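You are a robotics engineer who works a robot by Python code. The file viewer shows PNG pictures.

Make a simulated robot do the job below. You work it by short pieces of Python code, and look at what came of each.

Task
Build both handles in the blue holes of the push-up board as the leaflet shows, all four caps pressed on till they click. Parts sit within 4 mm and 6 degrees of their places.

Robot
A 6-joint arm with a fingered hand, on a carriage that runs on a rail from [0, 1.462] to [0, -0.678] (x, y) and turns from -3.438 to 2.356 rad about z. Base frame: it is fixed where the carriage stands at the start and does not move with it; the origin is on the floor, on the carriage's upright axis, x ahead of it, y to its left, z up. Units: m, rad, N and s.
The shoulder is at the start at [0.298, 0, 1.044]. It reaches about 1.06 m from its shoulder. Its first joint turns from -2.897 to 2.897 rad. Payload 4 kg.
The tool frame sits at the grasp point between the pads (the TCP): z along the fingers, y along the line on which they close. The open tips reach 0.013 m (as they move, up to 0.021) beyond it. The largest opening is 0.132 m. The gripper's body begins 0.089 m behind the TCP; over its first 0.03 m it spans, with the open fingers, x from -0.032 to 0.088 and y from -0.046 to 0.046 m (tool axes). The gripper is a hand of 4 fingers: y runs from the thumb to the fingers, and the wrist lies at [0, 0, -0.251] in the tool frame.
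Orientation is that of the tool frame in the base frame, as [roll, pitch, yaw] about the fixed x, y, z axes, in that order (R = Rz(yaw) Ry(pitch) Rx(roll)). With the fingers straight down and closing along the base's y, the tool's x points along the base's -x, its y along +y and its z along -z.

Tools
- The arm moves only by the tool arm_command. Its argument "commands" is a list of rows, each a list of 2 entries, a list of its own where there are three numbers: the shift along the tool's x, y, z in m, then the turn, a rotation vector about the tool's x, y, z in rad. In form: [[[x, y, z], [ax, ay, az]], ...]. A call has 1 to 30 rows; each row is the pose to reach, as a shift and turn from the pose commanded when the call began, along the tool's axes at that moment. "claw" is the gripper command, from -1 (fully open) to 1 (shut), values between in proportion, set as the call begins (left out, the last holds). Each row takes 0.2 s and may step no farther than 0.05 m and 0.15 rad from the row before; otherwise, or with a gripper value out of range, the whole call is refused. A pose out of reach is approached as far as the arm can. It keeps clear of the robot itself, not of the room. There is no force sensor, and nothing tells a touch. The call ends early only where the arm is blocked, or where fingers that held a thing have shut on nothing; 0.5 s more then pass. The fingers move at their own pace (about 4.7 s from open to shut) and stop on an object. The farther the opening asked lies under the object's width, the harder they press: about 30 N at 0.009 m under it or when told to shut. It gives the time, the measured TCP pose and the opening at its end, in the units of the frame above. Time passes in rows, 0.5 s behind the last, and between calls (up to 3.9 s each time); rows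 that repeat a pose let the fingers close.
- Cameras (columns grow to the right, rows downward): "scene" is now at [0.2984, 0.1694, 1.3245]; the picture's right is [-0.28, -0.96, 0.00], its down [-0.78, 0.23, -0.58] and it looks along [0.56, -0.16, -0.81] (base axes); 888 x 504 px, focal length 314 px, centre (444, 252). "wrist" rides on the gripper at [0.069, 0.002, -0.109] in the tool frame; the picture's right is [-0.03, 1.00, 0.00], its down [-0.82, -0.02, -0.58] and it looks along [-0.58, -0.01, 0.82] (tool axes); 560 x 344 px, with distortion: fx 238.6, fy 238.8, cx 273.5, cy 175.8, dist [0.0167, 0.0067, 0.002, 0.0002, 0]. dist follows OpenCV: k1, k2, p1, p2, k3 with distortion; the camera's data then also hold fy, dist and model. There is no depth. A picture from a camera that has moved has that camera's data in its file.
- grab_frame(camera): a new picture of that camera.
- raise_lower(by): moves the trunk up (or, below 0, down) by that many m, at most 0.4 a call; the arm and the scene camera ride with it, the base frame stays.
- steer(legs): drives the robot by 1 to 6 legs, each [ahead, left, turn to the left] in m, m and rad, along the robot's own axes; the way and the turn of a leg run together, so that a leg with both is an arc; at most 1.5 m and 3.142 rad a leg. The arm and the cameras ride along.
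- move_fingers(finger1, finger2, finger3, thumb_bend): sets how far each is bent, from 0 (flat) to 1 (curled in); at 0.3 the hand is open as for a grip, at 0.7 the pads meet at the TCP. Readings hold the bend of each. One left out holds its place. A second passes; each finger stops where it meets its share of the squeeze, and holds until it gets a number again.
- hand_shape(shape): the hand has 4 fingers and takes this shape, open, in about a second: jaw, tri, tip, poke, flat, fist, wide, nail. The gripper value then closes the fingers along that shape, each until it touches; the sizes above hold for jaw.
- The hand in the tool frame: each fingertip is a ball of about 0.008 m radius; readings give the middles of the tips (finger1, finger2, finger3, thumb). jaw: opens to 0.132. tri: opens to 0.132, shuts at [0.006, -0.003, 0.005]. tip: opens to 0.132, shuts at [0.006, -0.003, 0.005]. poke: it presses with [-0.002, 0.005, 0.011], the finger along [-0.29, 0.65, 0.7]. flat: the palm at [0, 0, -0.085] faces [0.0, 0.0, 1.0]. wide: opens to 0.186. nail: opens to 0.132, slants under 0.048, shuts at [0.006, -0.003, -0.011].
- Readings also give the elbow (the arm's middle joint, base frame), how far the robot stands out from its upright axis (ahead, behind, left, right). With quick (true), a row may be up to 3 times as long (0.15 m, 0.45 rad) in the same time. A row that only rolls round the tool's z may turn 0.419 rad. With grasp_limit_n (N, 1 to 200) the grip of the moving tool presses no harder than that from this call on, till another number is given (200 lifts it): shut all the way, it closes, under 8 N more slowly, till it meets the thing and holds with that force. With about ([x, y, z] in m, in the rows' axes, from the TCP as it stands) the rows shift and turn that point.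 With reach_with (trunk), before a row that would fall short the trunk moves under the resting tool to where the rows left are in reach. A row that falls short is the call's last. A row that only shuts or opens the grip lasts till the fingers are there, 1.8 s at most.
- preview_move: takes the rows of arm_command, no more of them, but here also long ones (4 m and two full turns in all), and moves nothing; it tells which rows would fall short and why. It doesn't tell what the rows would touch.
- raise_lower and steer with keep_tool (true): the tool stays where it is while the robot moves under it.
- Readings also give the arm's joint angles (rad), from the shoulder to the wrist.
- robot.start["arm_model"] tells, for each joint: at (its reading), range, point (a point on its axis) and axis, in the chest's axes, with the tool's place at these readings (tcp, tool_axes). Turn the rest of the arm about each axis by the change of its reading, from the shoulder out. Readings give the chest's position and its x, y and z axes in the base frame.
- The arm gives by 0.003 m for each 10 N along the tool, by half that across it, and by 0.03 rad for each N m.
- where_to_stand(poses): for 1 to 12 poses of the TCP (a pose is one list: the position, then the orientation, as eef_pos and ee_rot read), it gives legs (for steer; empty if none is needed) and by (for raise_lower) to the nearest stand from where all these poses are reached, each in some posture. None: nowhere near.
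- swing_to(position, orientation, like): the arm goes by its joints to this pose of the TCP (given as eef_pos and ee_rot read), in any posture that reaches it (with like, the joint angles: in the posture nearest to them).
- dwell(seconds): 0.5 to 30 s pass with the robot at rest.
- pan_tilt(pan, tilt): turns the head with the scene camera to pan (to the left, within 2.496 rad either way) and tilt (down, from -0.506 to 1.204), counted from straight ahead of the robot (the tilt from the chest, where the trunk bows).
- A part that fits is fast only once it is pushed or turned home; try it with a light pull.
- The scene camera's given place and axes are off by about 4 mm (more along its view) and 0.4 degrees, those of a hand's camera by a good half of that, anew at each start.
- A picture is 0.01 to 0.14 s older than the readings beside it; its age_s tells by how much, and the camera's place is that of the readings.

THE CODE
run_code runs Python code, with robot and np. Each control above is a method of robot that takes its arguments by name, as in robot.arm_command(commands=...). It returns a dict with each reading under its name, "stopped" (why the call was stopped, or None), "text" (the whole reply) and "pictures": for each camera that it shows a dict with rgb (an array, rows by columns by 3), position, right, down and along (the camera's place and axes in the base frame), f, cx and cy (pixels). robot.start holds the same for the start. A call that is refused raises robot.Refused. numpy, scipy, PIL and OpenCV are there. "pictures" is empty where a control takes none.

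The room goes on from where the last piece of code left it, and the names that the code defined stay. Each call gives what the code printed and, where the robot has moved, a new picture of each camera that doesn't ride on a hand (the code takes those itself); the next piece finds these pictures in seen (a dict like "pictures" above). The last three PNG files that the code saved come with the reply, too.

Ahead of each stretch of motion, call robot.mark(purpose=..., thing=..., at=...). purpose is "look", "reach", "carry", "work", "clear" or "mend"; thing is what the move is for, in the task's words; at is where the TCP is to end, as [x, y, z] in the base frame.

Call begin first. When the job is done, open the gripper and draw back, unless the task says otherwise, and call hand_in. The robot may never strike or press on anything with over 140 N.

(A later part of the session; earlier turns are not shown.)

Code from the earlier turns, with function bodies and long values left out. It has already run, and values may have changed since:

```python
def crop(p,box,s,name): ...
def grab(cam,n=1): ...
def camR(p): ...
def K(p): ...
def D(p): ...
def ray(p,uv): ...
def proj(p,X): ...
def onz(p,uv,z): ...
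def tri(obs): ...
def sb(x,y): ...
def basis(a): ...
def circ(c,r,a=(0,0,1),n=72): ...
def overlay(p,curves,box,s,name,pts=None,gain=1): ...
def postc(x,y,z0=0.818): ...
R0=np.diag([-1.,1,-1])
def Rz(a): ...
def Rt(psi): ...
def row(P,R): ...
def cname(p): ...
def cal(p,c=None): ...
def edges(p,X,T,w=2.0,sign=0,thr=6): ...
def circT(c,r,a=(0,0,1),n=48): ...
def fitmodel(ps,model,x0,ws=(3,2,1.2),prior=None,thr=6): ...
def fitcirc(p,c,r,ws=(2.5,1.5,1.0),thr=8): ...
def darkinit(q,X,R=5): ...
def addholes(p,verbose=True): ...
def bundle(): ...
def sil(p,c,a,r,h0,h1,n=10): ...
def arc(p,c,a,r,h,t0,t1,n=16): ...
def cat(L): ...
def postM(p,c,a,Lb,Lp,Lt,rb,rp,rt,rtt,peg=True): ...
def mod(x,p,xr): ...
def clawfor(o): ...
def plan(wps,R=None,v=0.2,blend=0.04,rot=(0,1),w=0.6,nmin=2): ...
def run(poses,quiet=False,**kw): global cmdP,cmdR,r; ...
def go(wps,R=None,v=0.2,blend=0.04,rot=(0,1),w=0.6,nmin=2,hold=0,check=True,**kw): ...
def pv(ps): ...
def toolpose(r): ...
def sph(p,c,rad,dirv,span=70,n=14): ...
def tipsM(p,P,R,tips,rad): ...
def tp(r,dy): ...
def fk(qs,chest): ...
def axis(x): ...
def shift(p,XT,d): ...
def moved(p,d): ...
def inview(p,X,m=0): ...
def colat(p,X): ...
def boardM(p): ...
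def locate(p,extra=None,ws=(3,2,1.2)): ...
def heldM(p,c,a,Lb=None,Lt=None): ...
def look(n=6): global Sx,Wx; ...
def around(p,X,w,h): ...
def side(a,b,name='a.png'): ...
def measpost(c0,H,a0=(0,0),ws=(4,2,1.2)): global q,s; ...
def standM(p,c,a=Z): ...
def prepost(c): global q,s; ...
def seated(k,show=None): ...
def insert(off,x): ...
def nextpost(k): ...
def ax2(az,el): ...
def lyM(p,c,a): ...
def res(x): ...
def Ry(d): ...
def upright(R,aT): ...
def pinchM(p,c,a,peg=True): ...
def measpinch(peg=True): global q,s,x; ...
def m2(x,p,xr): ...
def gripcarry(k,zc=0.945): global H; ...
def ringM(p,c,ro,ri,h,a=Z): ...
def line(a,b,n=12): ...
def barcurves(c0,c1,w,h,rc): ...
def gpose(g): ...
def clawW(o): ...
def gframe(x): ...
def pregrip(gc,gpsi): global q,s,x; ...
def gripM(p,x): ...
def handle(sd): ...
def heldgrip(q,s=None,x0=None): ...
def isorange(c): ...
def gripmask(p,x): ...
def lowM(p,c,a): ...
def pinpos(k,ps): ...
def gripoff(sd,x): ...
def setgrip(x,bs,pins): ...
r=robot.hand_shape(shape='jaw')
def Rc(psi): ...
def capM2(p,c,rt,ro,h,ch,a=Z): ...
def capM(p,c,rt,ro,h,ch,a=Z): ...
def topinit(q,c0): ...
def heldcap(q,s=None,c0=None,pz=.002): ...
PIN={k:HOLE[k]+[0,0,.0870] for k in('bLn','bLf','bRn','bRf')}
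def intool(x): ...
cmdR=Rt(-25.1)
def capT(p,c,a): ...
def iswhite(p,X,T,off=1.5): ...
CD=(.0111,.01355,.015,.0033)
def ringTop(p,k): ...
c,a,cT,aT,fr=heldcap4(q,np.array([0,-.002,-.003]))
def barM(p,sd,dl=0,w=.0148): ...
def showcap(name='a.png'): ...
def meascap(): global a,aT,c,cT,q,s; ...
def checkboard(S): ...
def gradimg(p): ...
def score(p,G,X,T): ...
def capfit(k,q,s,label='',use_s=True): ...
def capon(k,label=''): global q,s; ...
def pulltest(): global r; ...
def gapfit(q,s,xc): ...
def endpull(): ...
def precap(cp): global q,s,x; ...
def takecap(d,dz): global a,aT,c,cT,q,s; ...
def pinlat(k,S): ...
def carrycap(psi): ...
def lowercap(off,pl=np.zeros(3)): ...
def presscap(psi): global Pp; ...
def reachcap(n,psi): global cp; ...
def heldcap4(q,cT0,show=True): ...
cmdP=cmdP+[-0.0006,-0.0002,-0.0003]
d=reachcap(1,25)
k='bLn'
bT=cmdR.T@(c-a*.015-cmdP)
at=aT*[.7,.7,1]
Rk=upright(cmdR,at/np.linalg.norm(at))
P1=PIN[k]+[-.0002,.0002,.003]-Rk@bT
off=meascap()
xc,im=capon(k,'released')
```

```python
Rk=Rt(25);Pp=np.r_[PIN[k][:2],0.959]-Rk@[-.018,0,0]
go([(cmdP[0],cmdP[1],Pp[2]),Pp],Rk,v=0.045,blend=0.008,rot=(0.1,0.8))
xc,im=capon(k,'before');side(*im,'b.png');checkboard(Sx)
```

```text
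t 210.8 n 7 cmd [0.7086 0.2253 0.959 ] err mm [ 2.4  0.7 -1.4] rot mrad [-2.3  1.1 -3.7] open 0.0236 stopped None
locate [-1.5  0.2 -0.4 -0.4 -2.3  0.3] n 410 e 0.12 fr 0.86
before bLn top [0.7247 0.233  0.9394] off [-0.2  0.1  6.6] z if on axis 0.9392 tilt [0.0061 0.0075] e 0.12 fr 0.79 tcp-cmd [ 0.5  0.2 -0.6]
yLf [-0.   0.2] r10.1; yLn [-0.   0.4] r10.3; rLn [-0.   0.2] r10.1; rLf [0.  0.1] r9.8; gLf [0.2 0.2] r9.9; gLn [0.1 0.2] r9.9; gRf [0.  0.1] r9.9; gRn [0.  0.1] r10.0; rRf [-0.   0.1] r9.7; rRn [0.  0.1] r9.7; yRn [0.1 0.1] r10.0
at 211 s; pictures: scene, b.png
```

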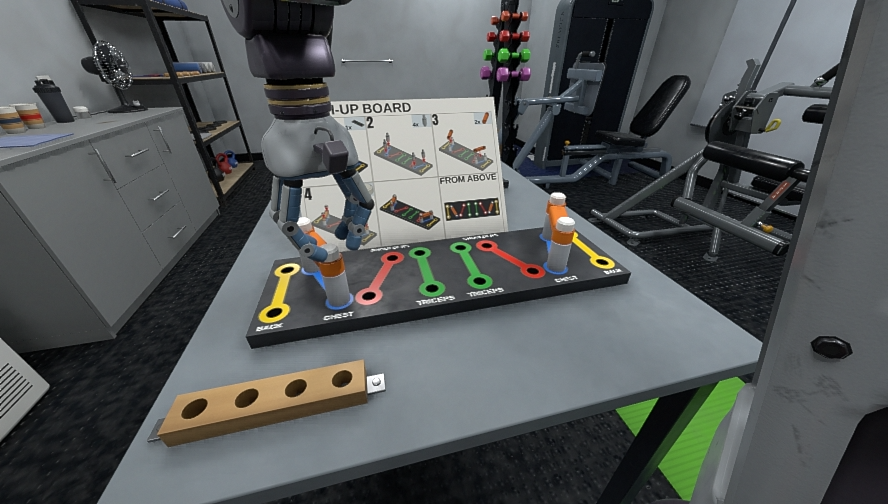

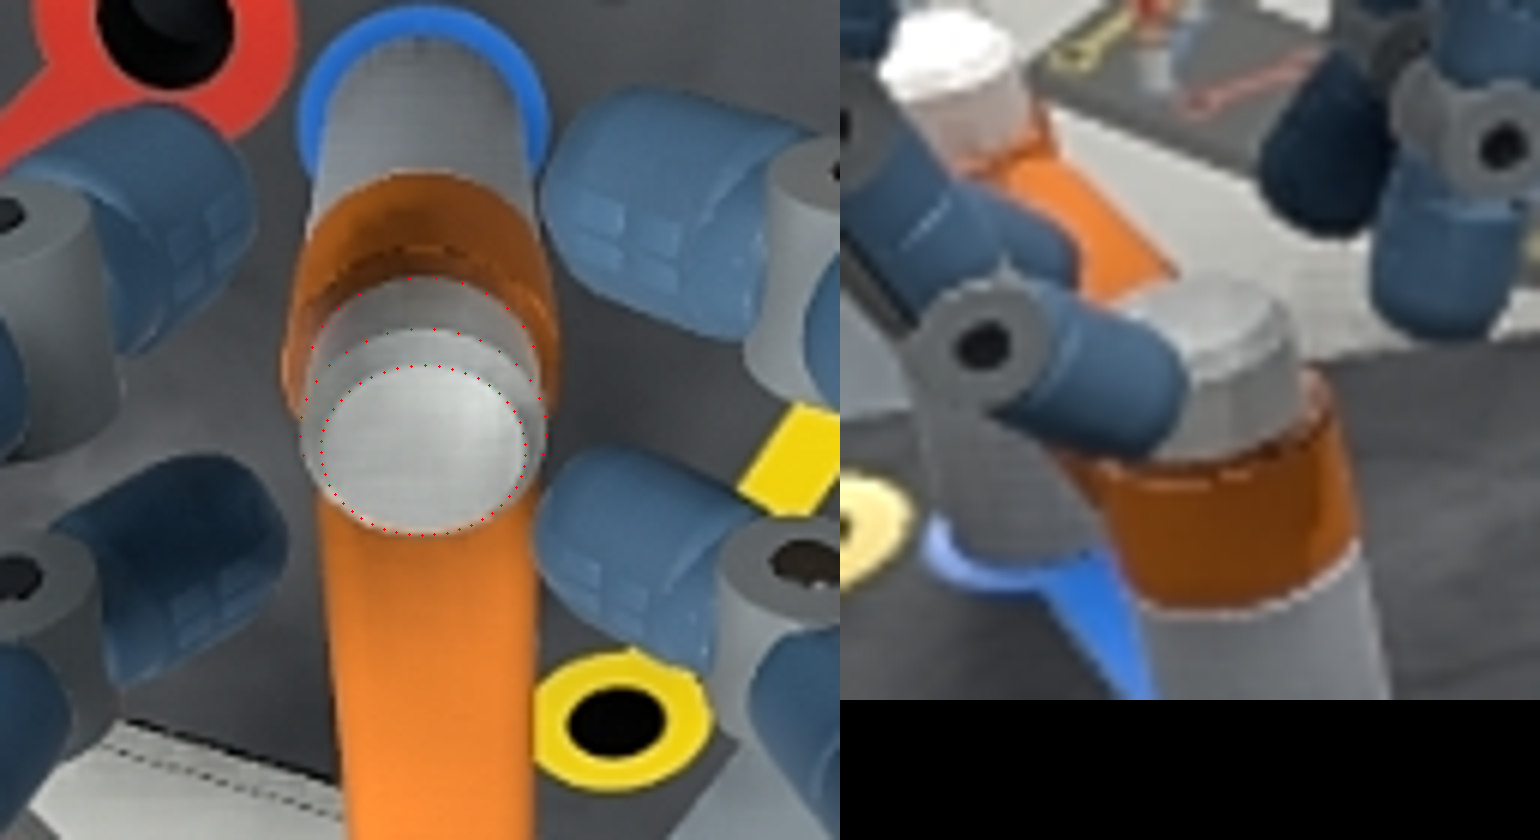

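```python
run([(cmdP-[0,0,.0002],cmdR),(cmdP-[0,0,.0004],cmdR)]+plan([(Pp[0],Pp[1],0.938)],v=0.02),claw=1);print(r['fingertips'])
xc,im=capon(k,'pressed');side(*im,'c.png')
pulltest()
```

```text
t 214.1 n 10 cmd [0.7086 0.2253 0.938 ] err mm [ 1.2  0.1 13.2] rot mrad [  8.8 -18.   -5.7] open 0.0002 stopped None
[[0.0182, 0.0082, 0.0049], [-0.0178, 0.006, 0.0029], [-0.0181, -0.0074, 0.0031], [0.0183, -0.0053, 0.005]]
locate [-0.3  0.7 -0.3 -0.1 -2.2 -0.1] n 356 e 0.12 fr 0.90
pressed bLn top [0.7243 0.2326 0.9394] off [-0.6 -0.3  6.6] z if on axis 0.9385 tilt [0.0004 0.0005] e 0.18 fr 0.44 tcp-cmd [-2.5 -1.9 11.1]
t 214.9 n 2 cmd [0.7086 0.2253 0.9545] err mm [ 0.8  0.2 -1.4] rot mrad [ 0.5  0.2 -4.7] open 0.0002 stopped None
t 216.2 n 1 cmd [0.7086 0.2253 0.9545] err mm [ 0.9  0.2 -1.3] rot mrad [-0.2  4.3 -3.7] open 0.0379 stopped None
t 217.1 n 2 cmd [0.7086 0.2253 0.9385] err mm [ 0.8  0.7 -1.6] rot mrad [-0.2  4.3 -3.7] open 0.0376 stopped None
locate [-0.8  0.1 -0.5  0.4 -2.5 -1.1] n 342 e 0.13 fr 0.86
free bLn top [0.7251 0.233  0.938 ] off [0.2 0.1 5.2] z if on axis 0.9383 tilt [ 0.0116 -0.0003] e 0.11 fr 0.95 tcp-cmd [-0.4 -0.4 -1.3]
[[0.0175, 0.0275, 0.0058], [-0.0175, 0.0193, 0.0077], [-0.0182, -0.0191, 0.0063], [0.0184, -0.0282, 0.005]]
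t 219.0 n 2 cmd [0.7086 0.2253 0.9435] err mm [ 1.9  1.  -2.4] rot mrad [-0.2  4.3 -3.7] open 0.0399 stopped None
[[0.0175, 0.0275, 0.0058], [-0.0175, 0.0193, 0.0077], [-0.0182, -0.0191, 0.0063], [0.0184, -0.0282, 0.005]]
locate [-1.2  0.6  0.  -0.2 -3.9 -1.4] n 356 e 0.13 fr 0.89
pulled bLn top [0.7267 0.2324 0.9425] off [ 1.8 -0.5  9.7] z if on axis 0.9443 tilt [0.0309 0.0071] e 0.12 fr 0.91 tcp-cmd [ 0.8 -0.3 -1.4]
at 219 s; pictures: scene, c.png, a.png, b.png
```

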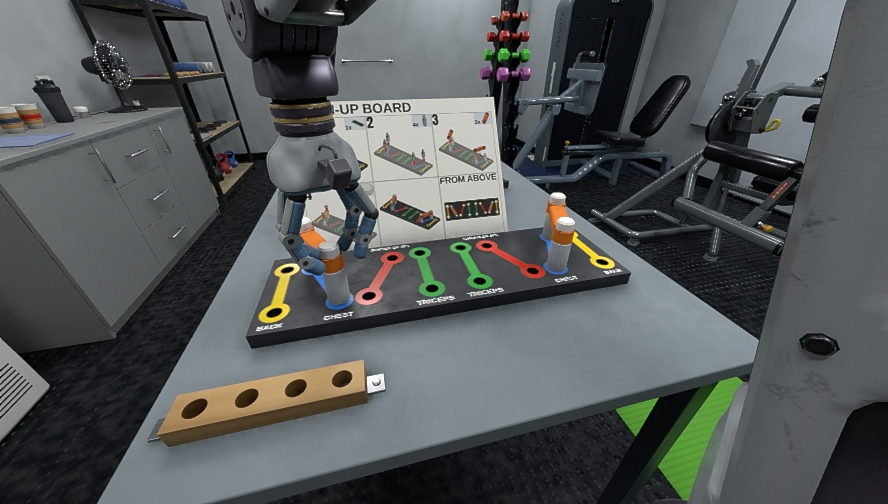

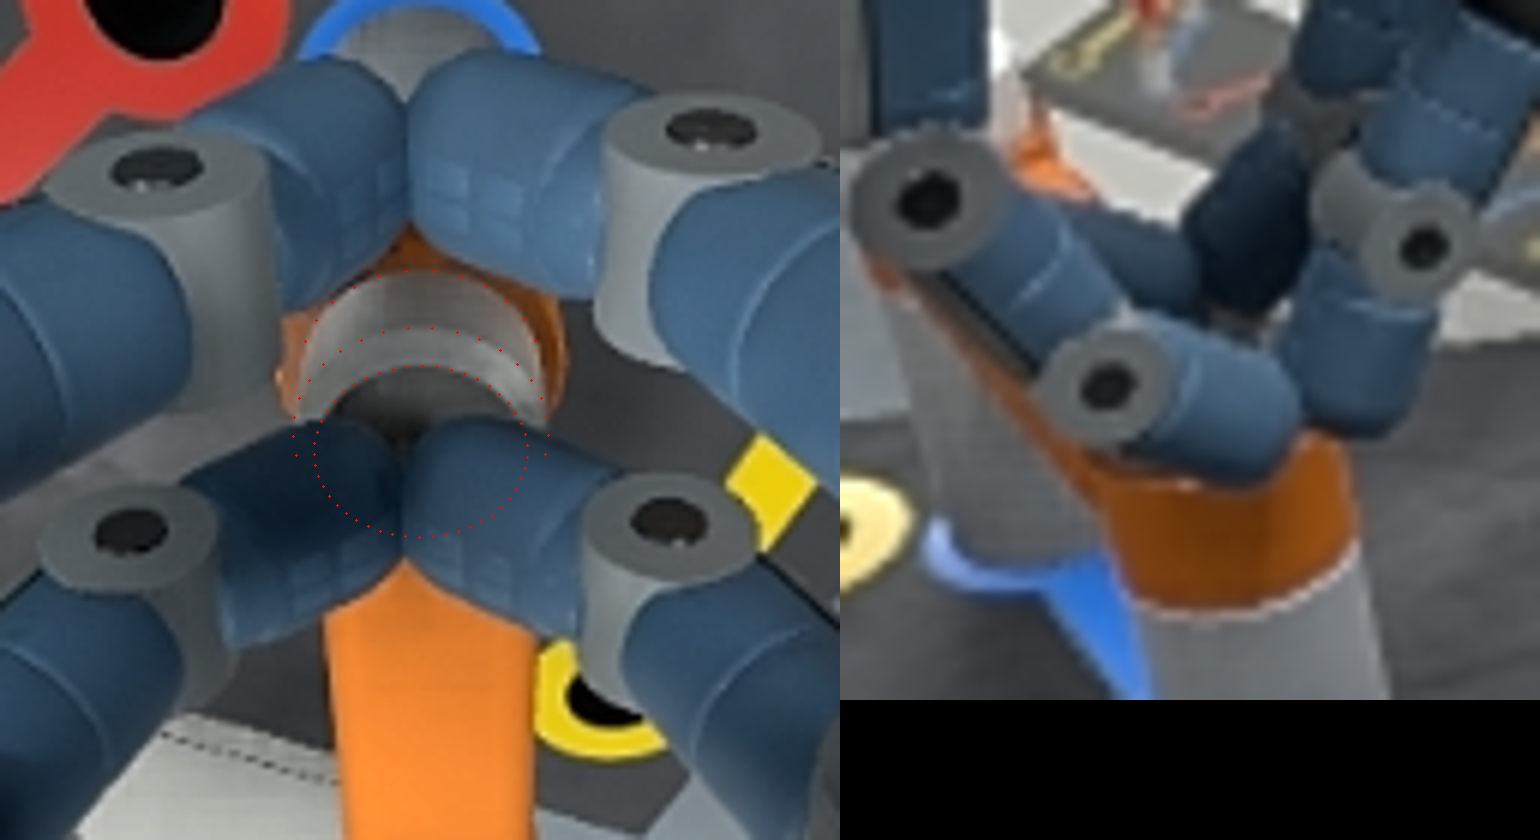

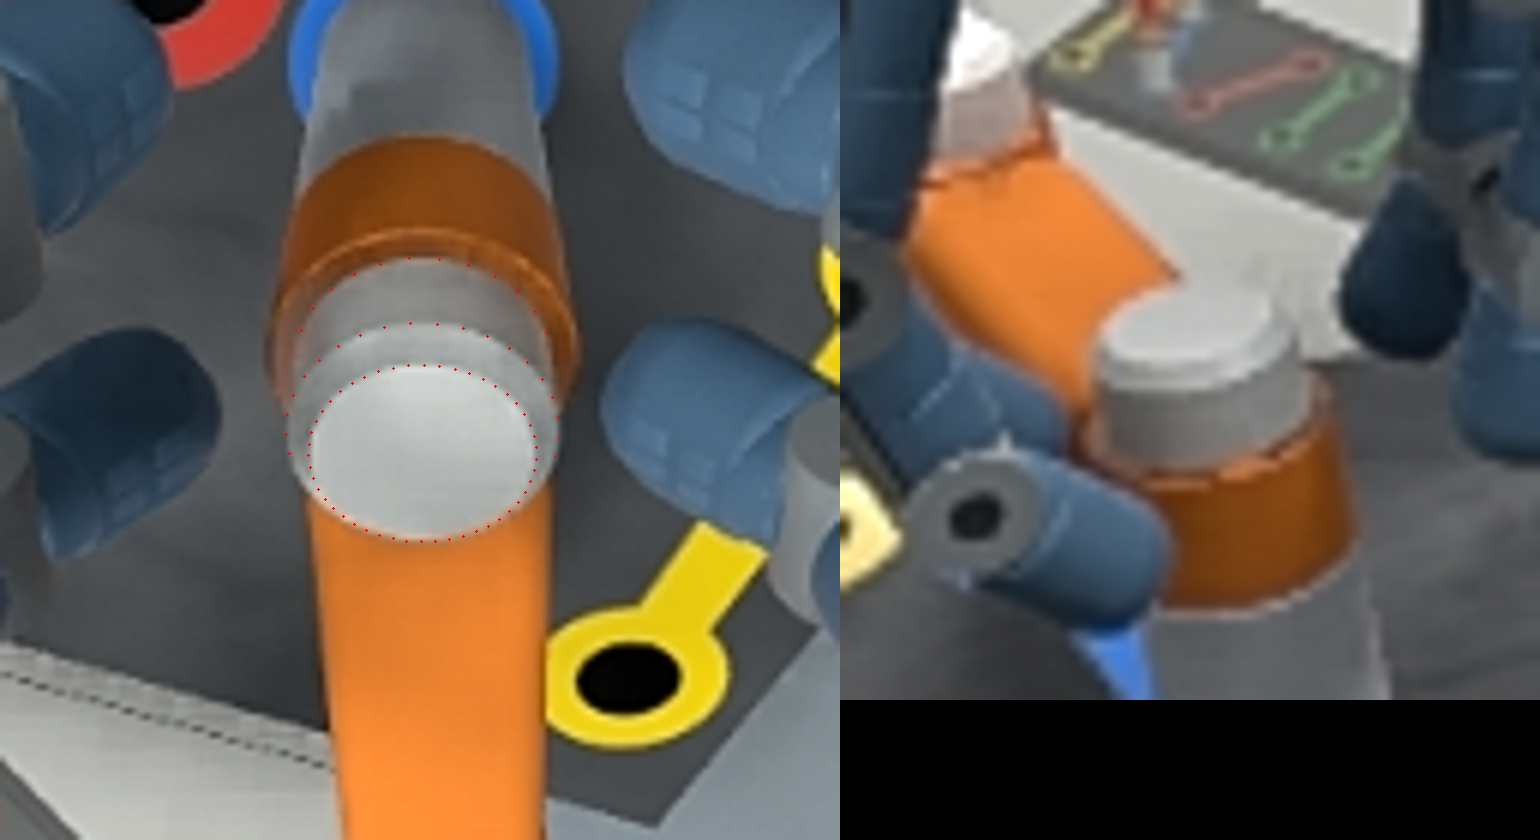

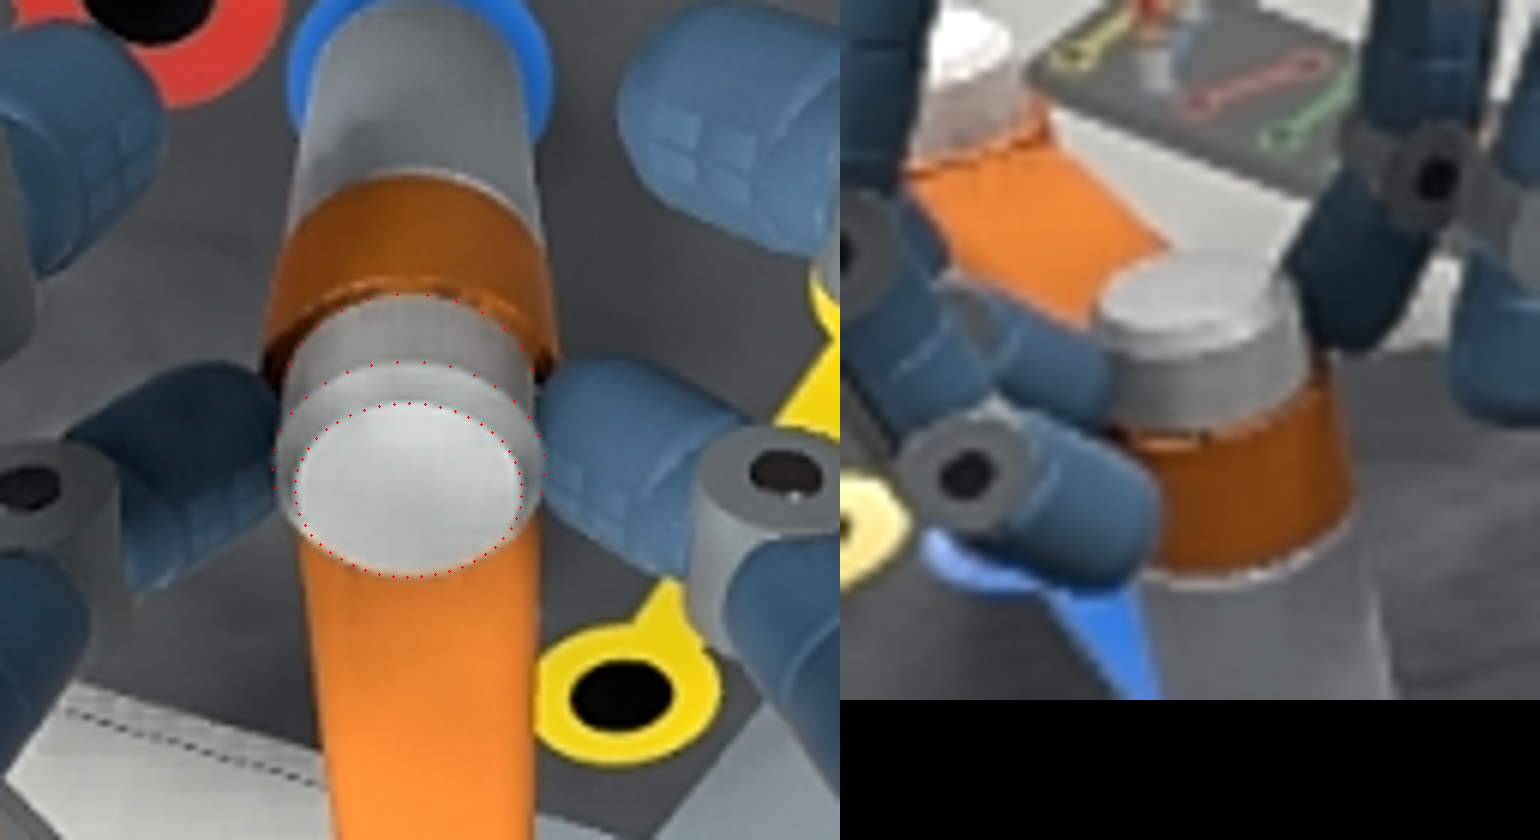

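```python
endpull()
xc,im=capon(k,'after')
robot.mark(purpose='clear',thing='push-up board',at=[0.62,0.05,1.08])
go([(cmdP[0],cmdP[1],1.02),(0.62,0.05,1.08)],R0,v=0.15,blend=0.04,rot=(0.25,1),claw=-1)
S,W=look();q=locate(W);s=cal(S);checkboard(S)
for kk in PIN:
    x,e,fr,M=fitmodel([s],lambda x,p,xr:capM(p,x,*CD),PIN[kk]+[0,0,.005],ws=(1.5,1),prior=[.0002,.0005,.01],thr=3);print(kk,'cap top',x,np.round((x-PIN[kk])*1e3,1),'fr %.2f'%fr)
side(overlay(s,[],around(s,handle('L')[0]+[0,0,.045],100,120),7,None),overlay(s,[],around(s,handle('R')[0]+[0,0,.045],100,120),7,None))
crop(W,(0,0,560,344),2.5,'b.png')
```

```text
t 219.9 n 2 cmd [0.7086 0.2253 0.9385] err mm [ 1.5  0.3 -1.1] rot mrad [-0.2  4.3 -3.7] open 0.0399 stopped None
t 221.2 n 1 cmd [0.7086 0.2253 0.9385] err mm [ 1.6  0.4 -0.7] rot mrad [ 0.6  2.5 -3.7] open 0.0349 stopped None
locate [-0.   1.2 -0.7  0.4 -0.6  0.7] n 341 e 0.13 fr 0.86
after bLn top [0.7257 0.2323 0.938 ] off [ 0.8 -0.6  5.2] z if on axis 0.9386 tilt [0.007 0.001] e 0.10 fr 0.89 tcp-cmd [ 0.1 -0.5 -0.1]
t 223.9 n 12 cmd [0.62 0.05 1.08] err mm [0.3 0.6 0.3] rot mrad [ 2.6 -4.   2.6] open 0.131 stopped None
locate [-0.1  0.8 -1.9 -1.6 -2.4 -1.1] n 704 e 0.10 fr 1.00
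yLf [-0.1  0.1] r10.1; yLn [-0.   0.3] r10.3; rLn [-0.   0.1] r10.1; rLf [-0.   0.1] r9.8; gLf [0.1 0.1] r9.9; gLn [0.  0.2] r10.0; gRf [0.  0.1] r9.9; gRn [-0.   0.1] r10.0; rRf [-0. -0.] r9.7; rRn [0. 0.] r9.7; yRn [0.1 0. ] r10.0
bLn cap top [0.7249 0.2322 0.9385] [ 0.  -0.7  5.7] fr 1.01
bLf cap top [0.8246 0.2795 0.9381] [-0.   0.1  5.4] fr 0.89
bRn cap top [ 0.7249 -0.1308  0.9379] [-0.  -0.1  5.2] fr 0.96
bRf cap top [ 0.8245 -0.1772  0.938 ] [-0.  -0.   5.2] fr 0.82
at 224 s; pictures: scene, a.png, b.png
```

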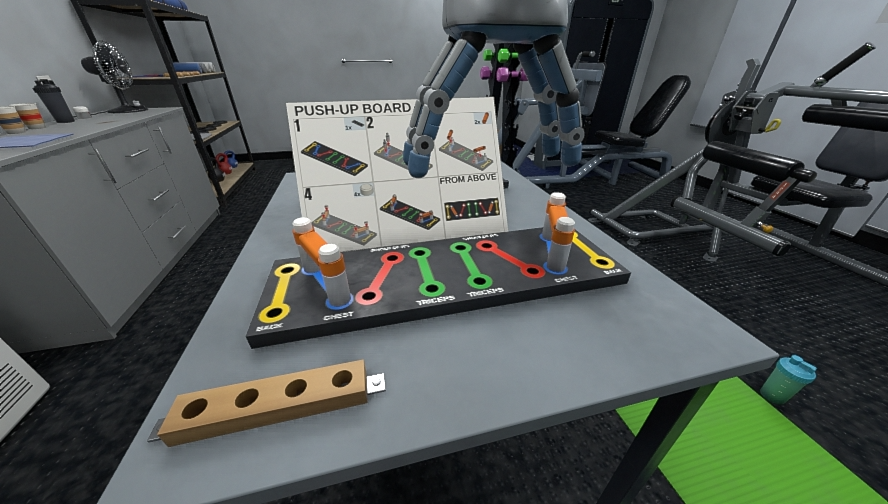

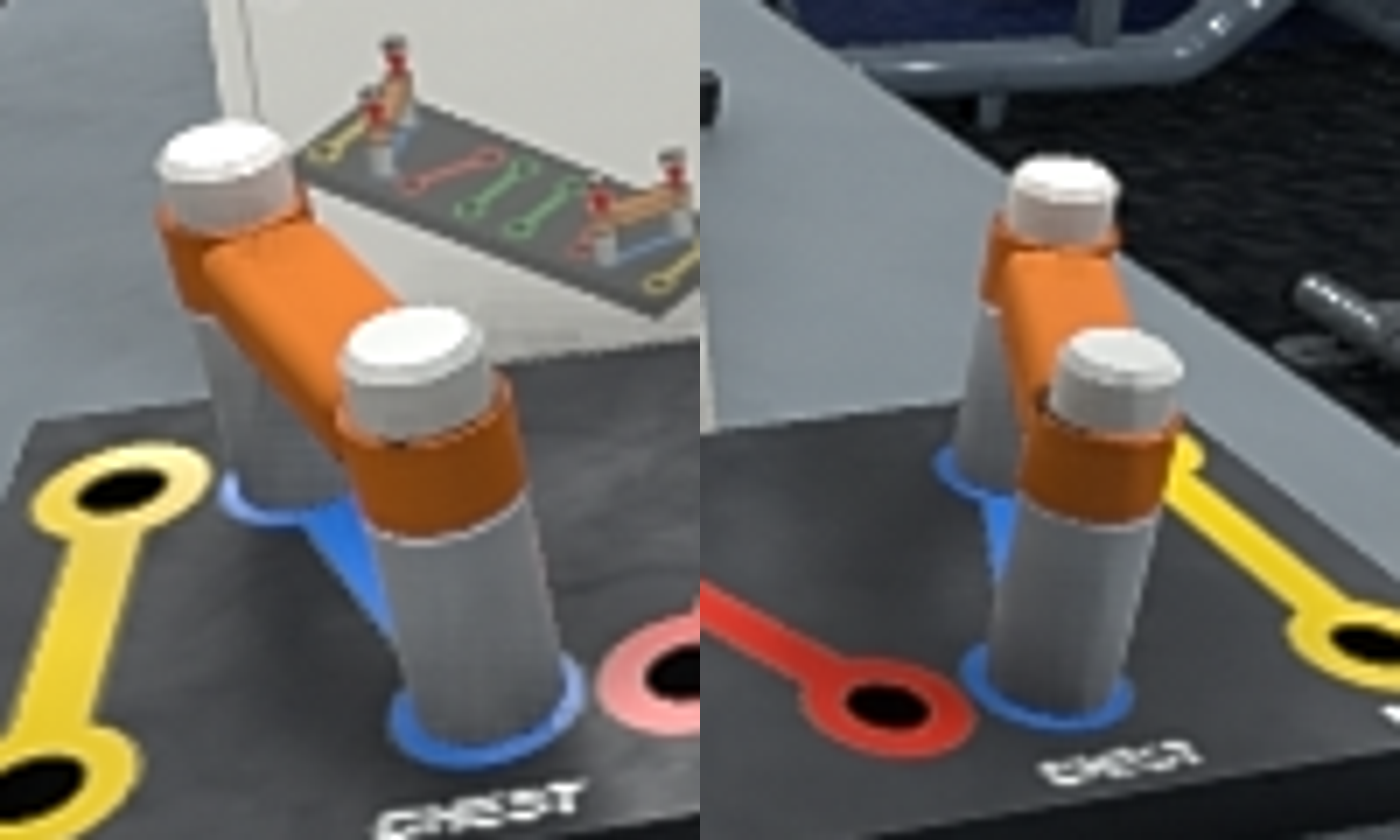

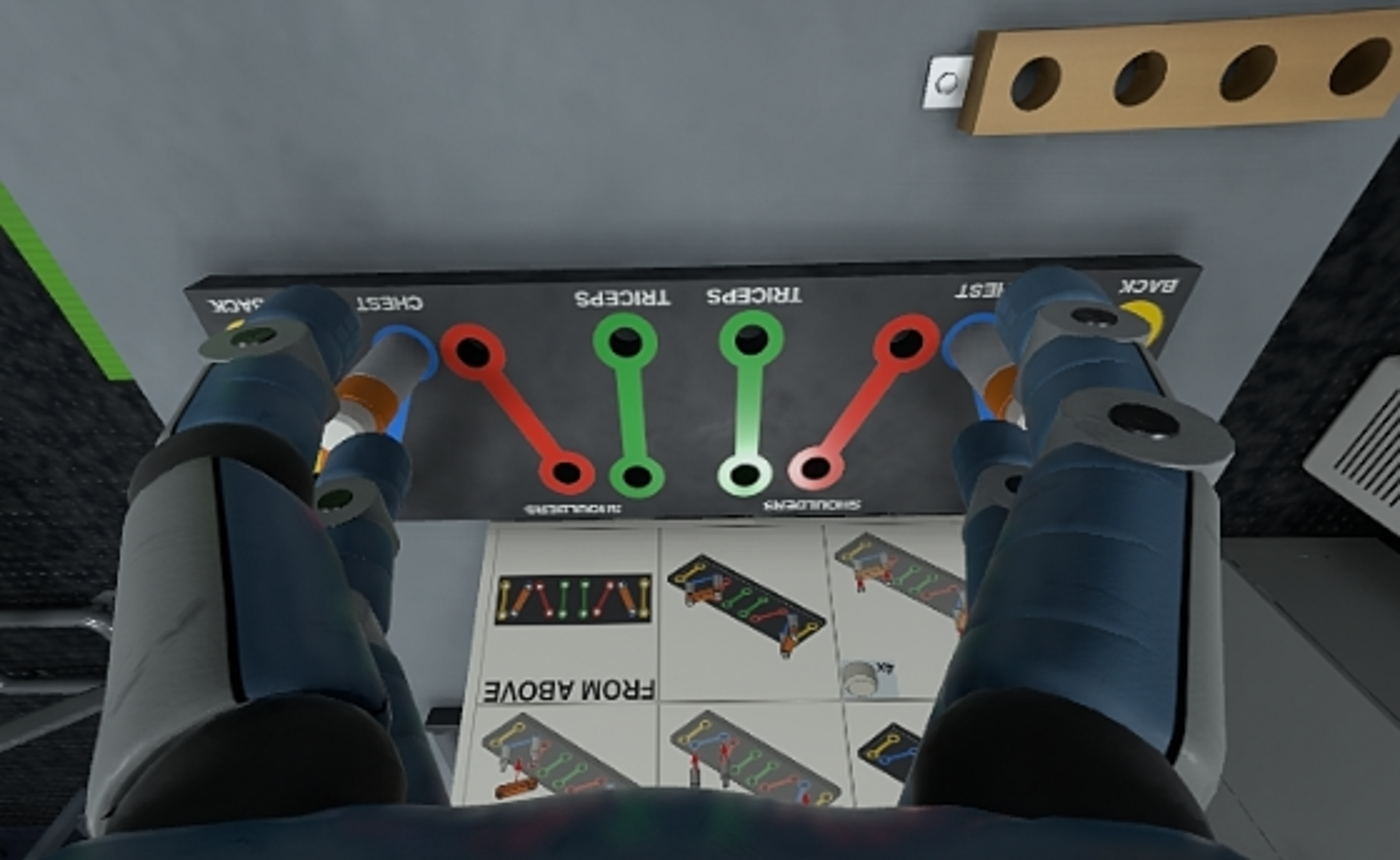

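Request:
hand_in()

```text
Handed in.
```

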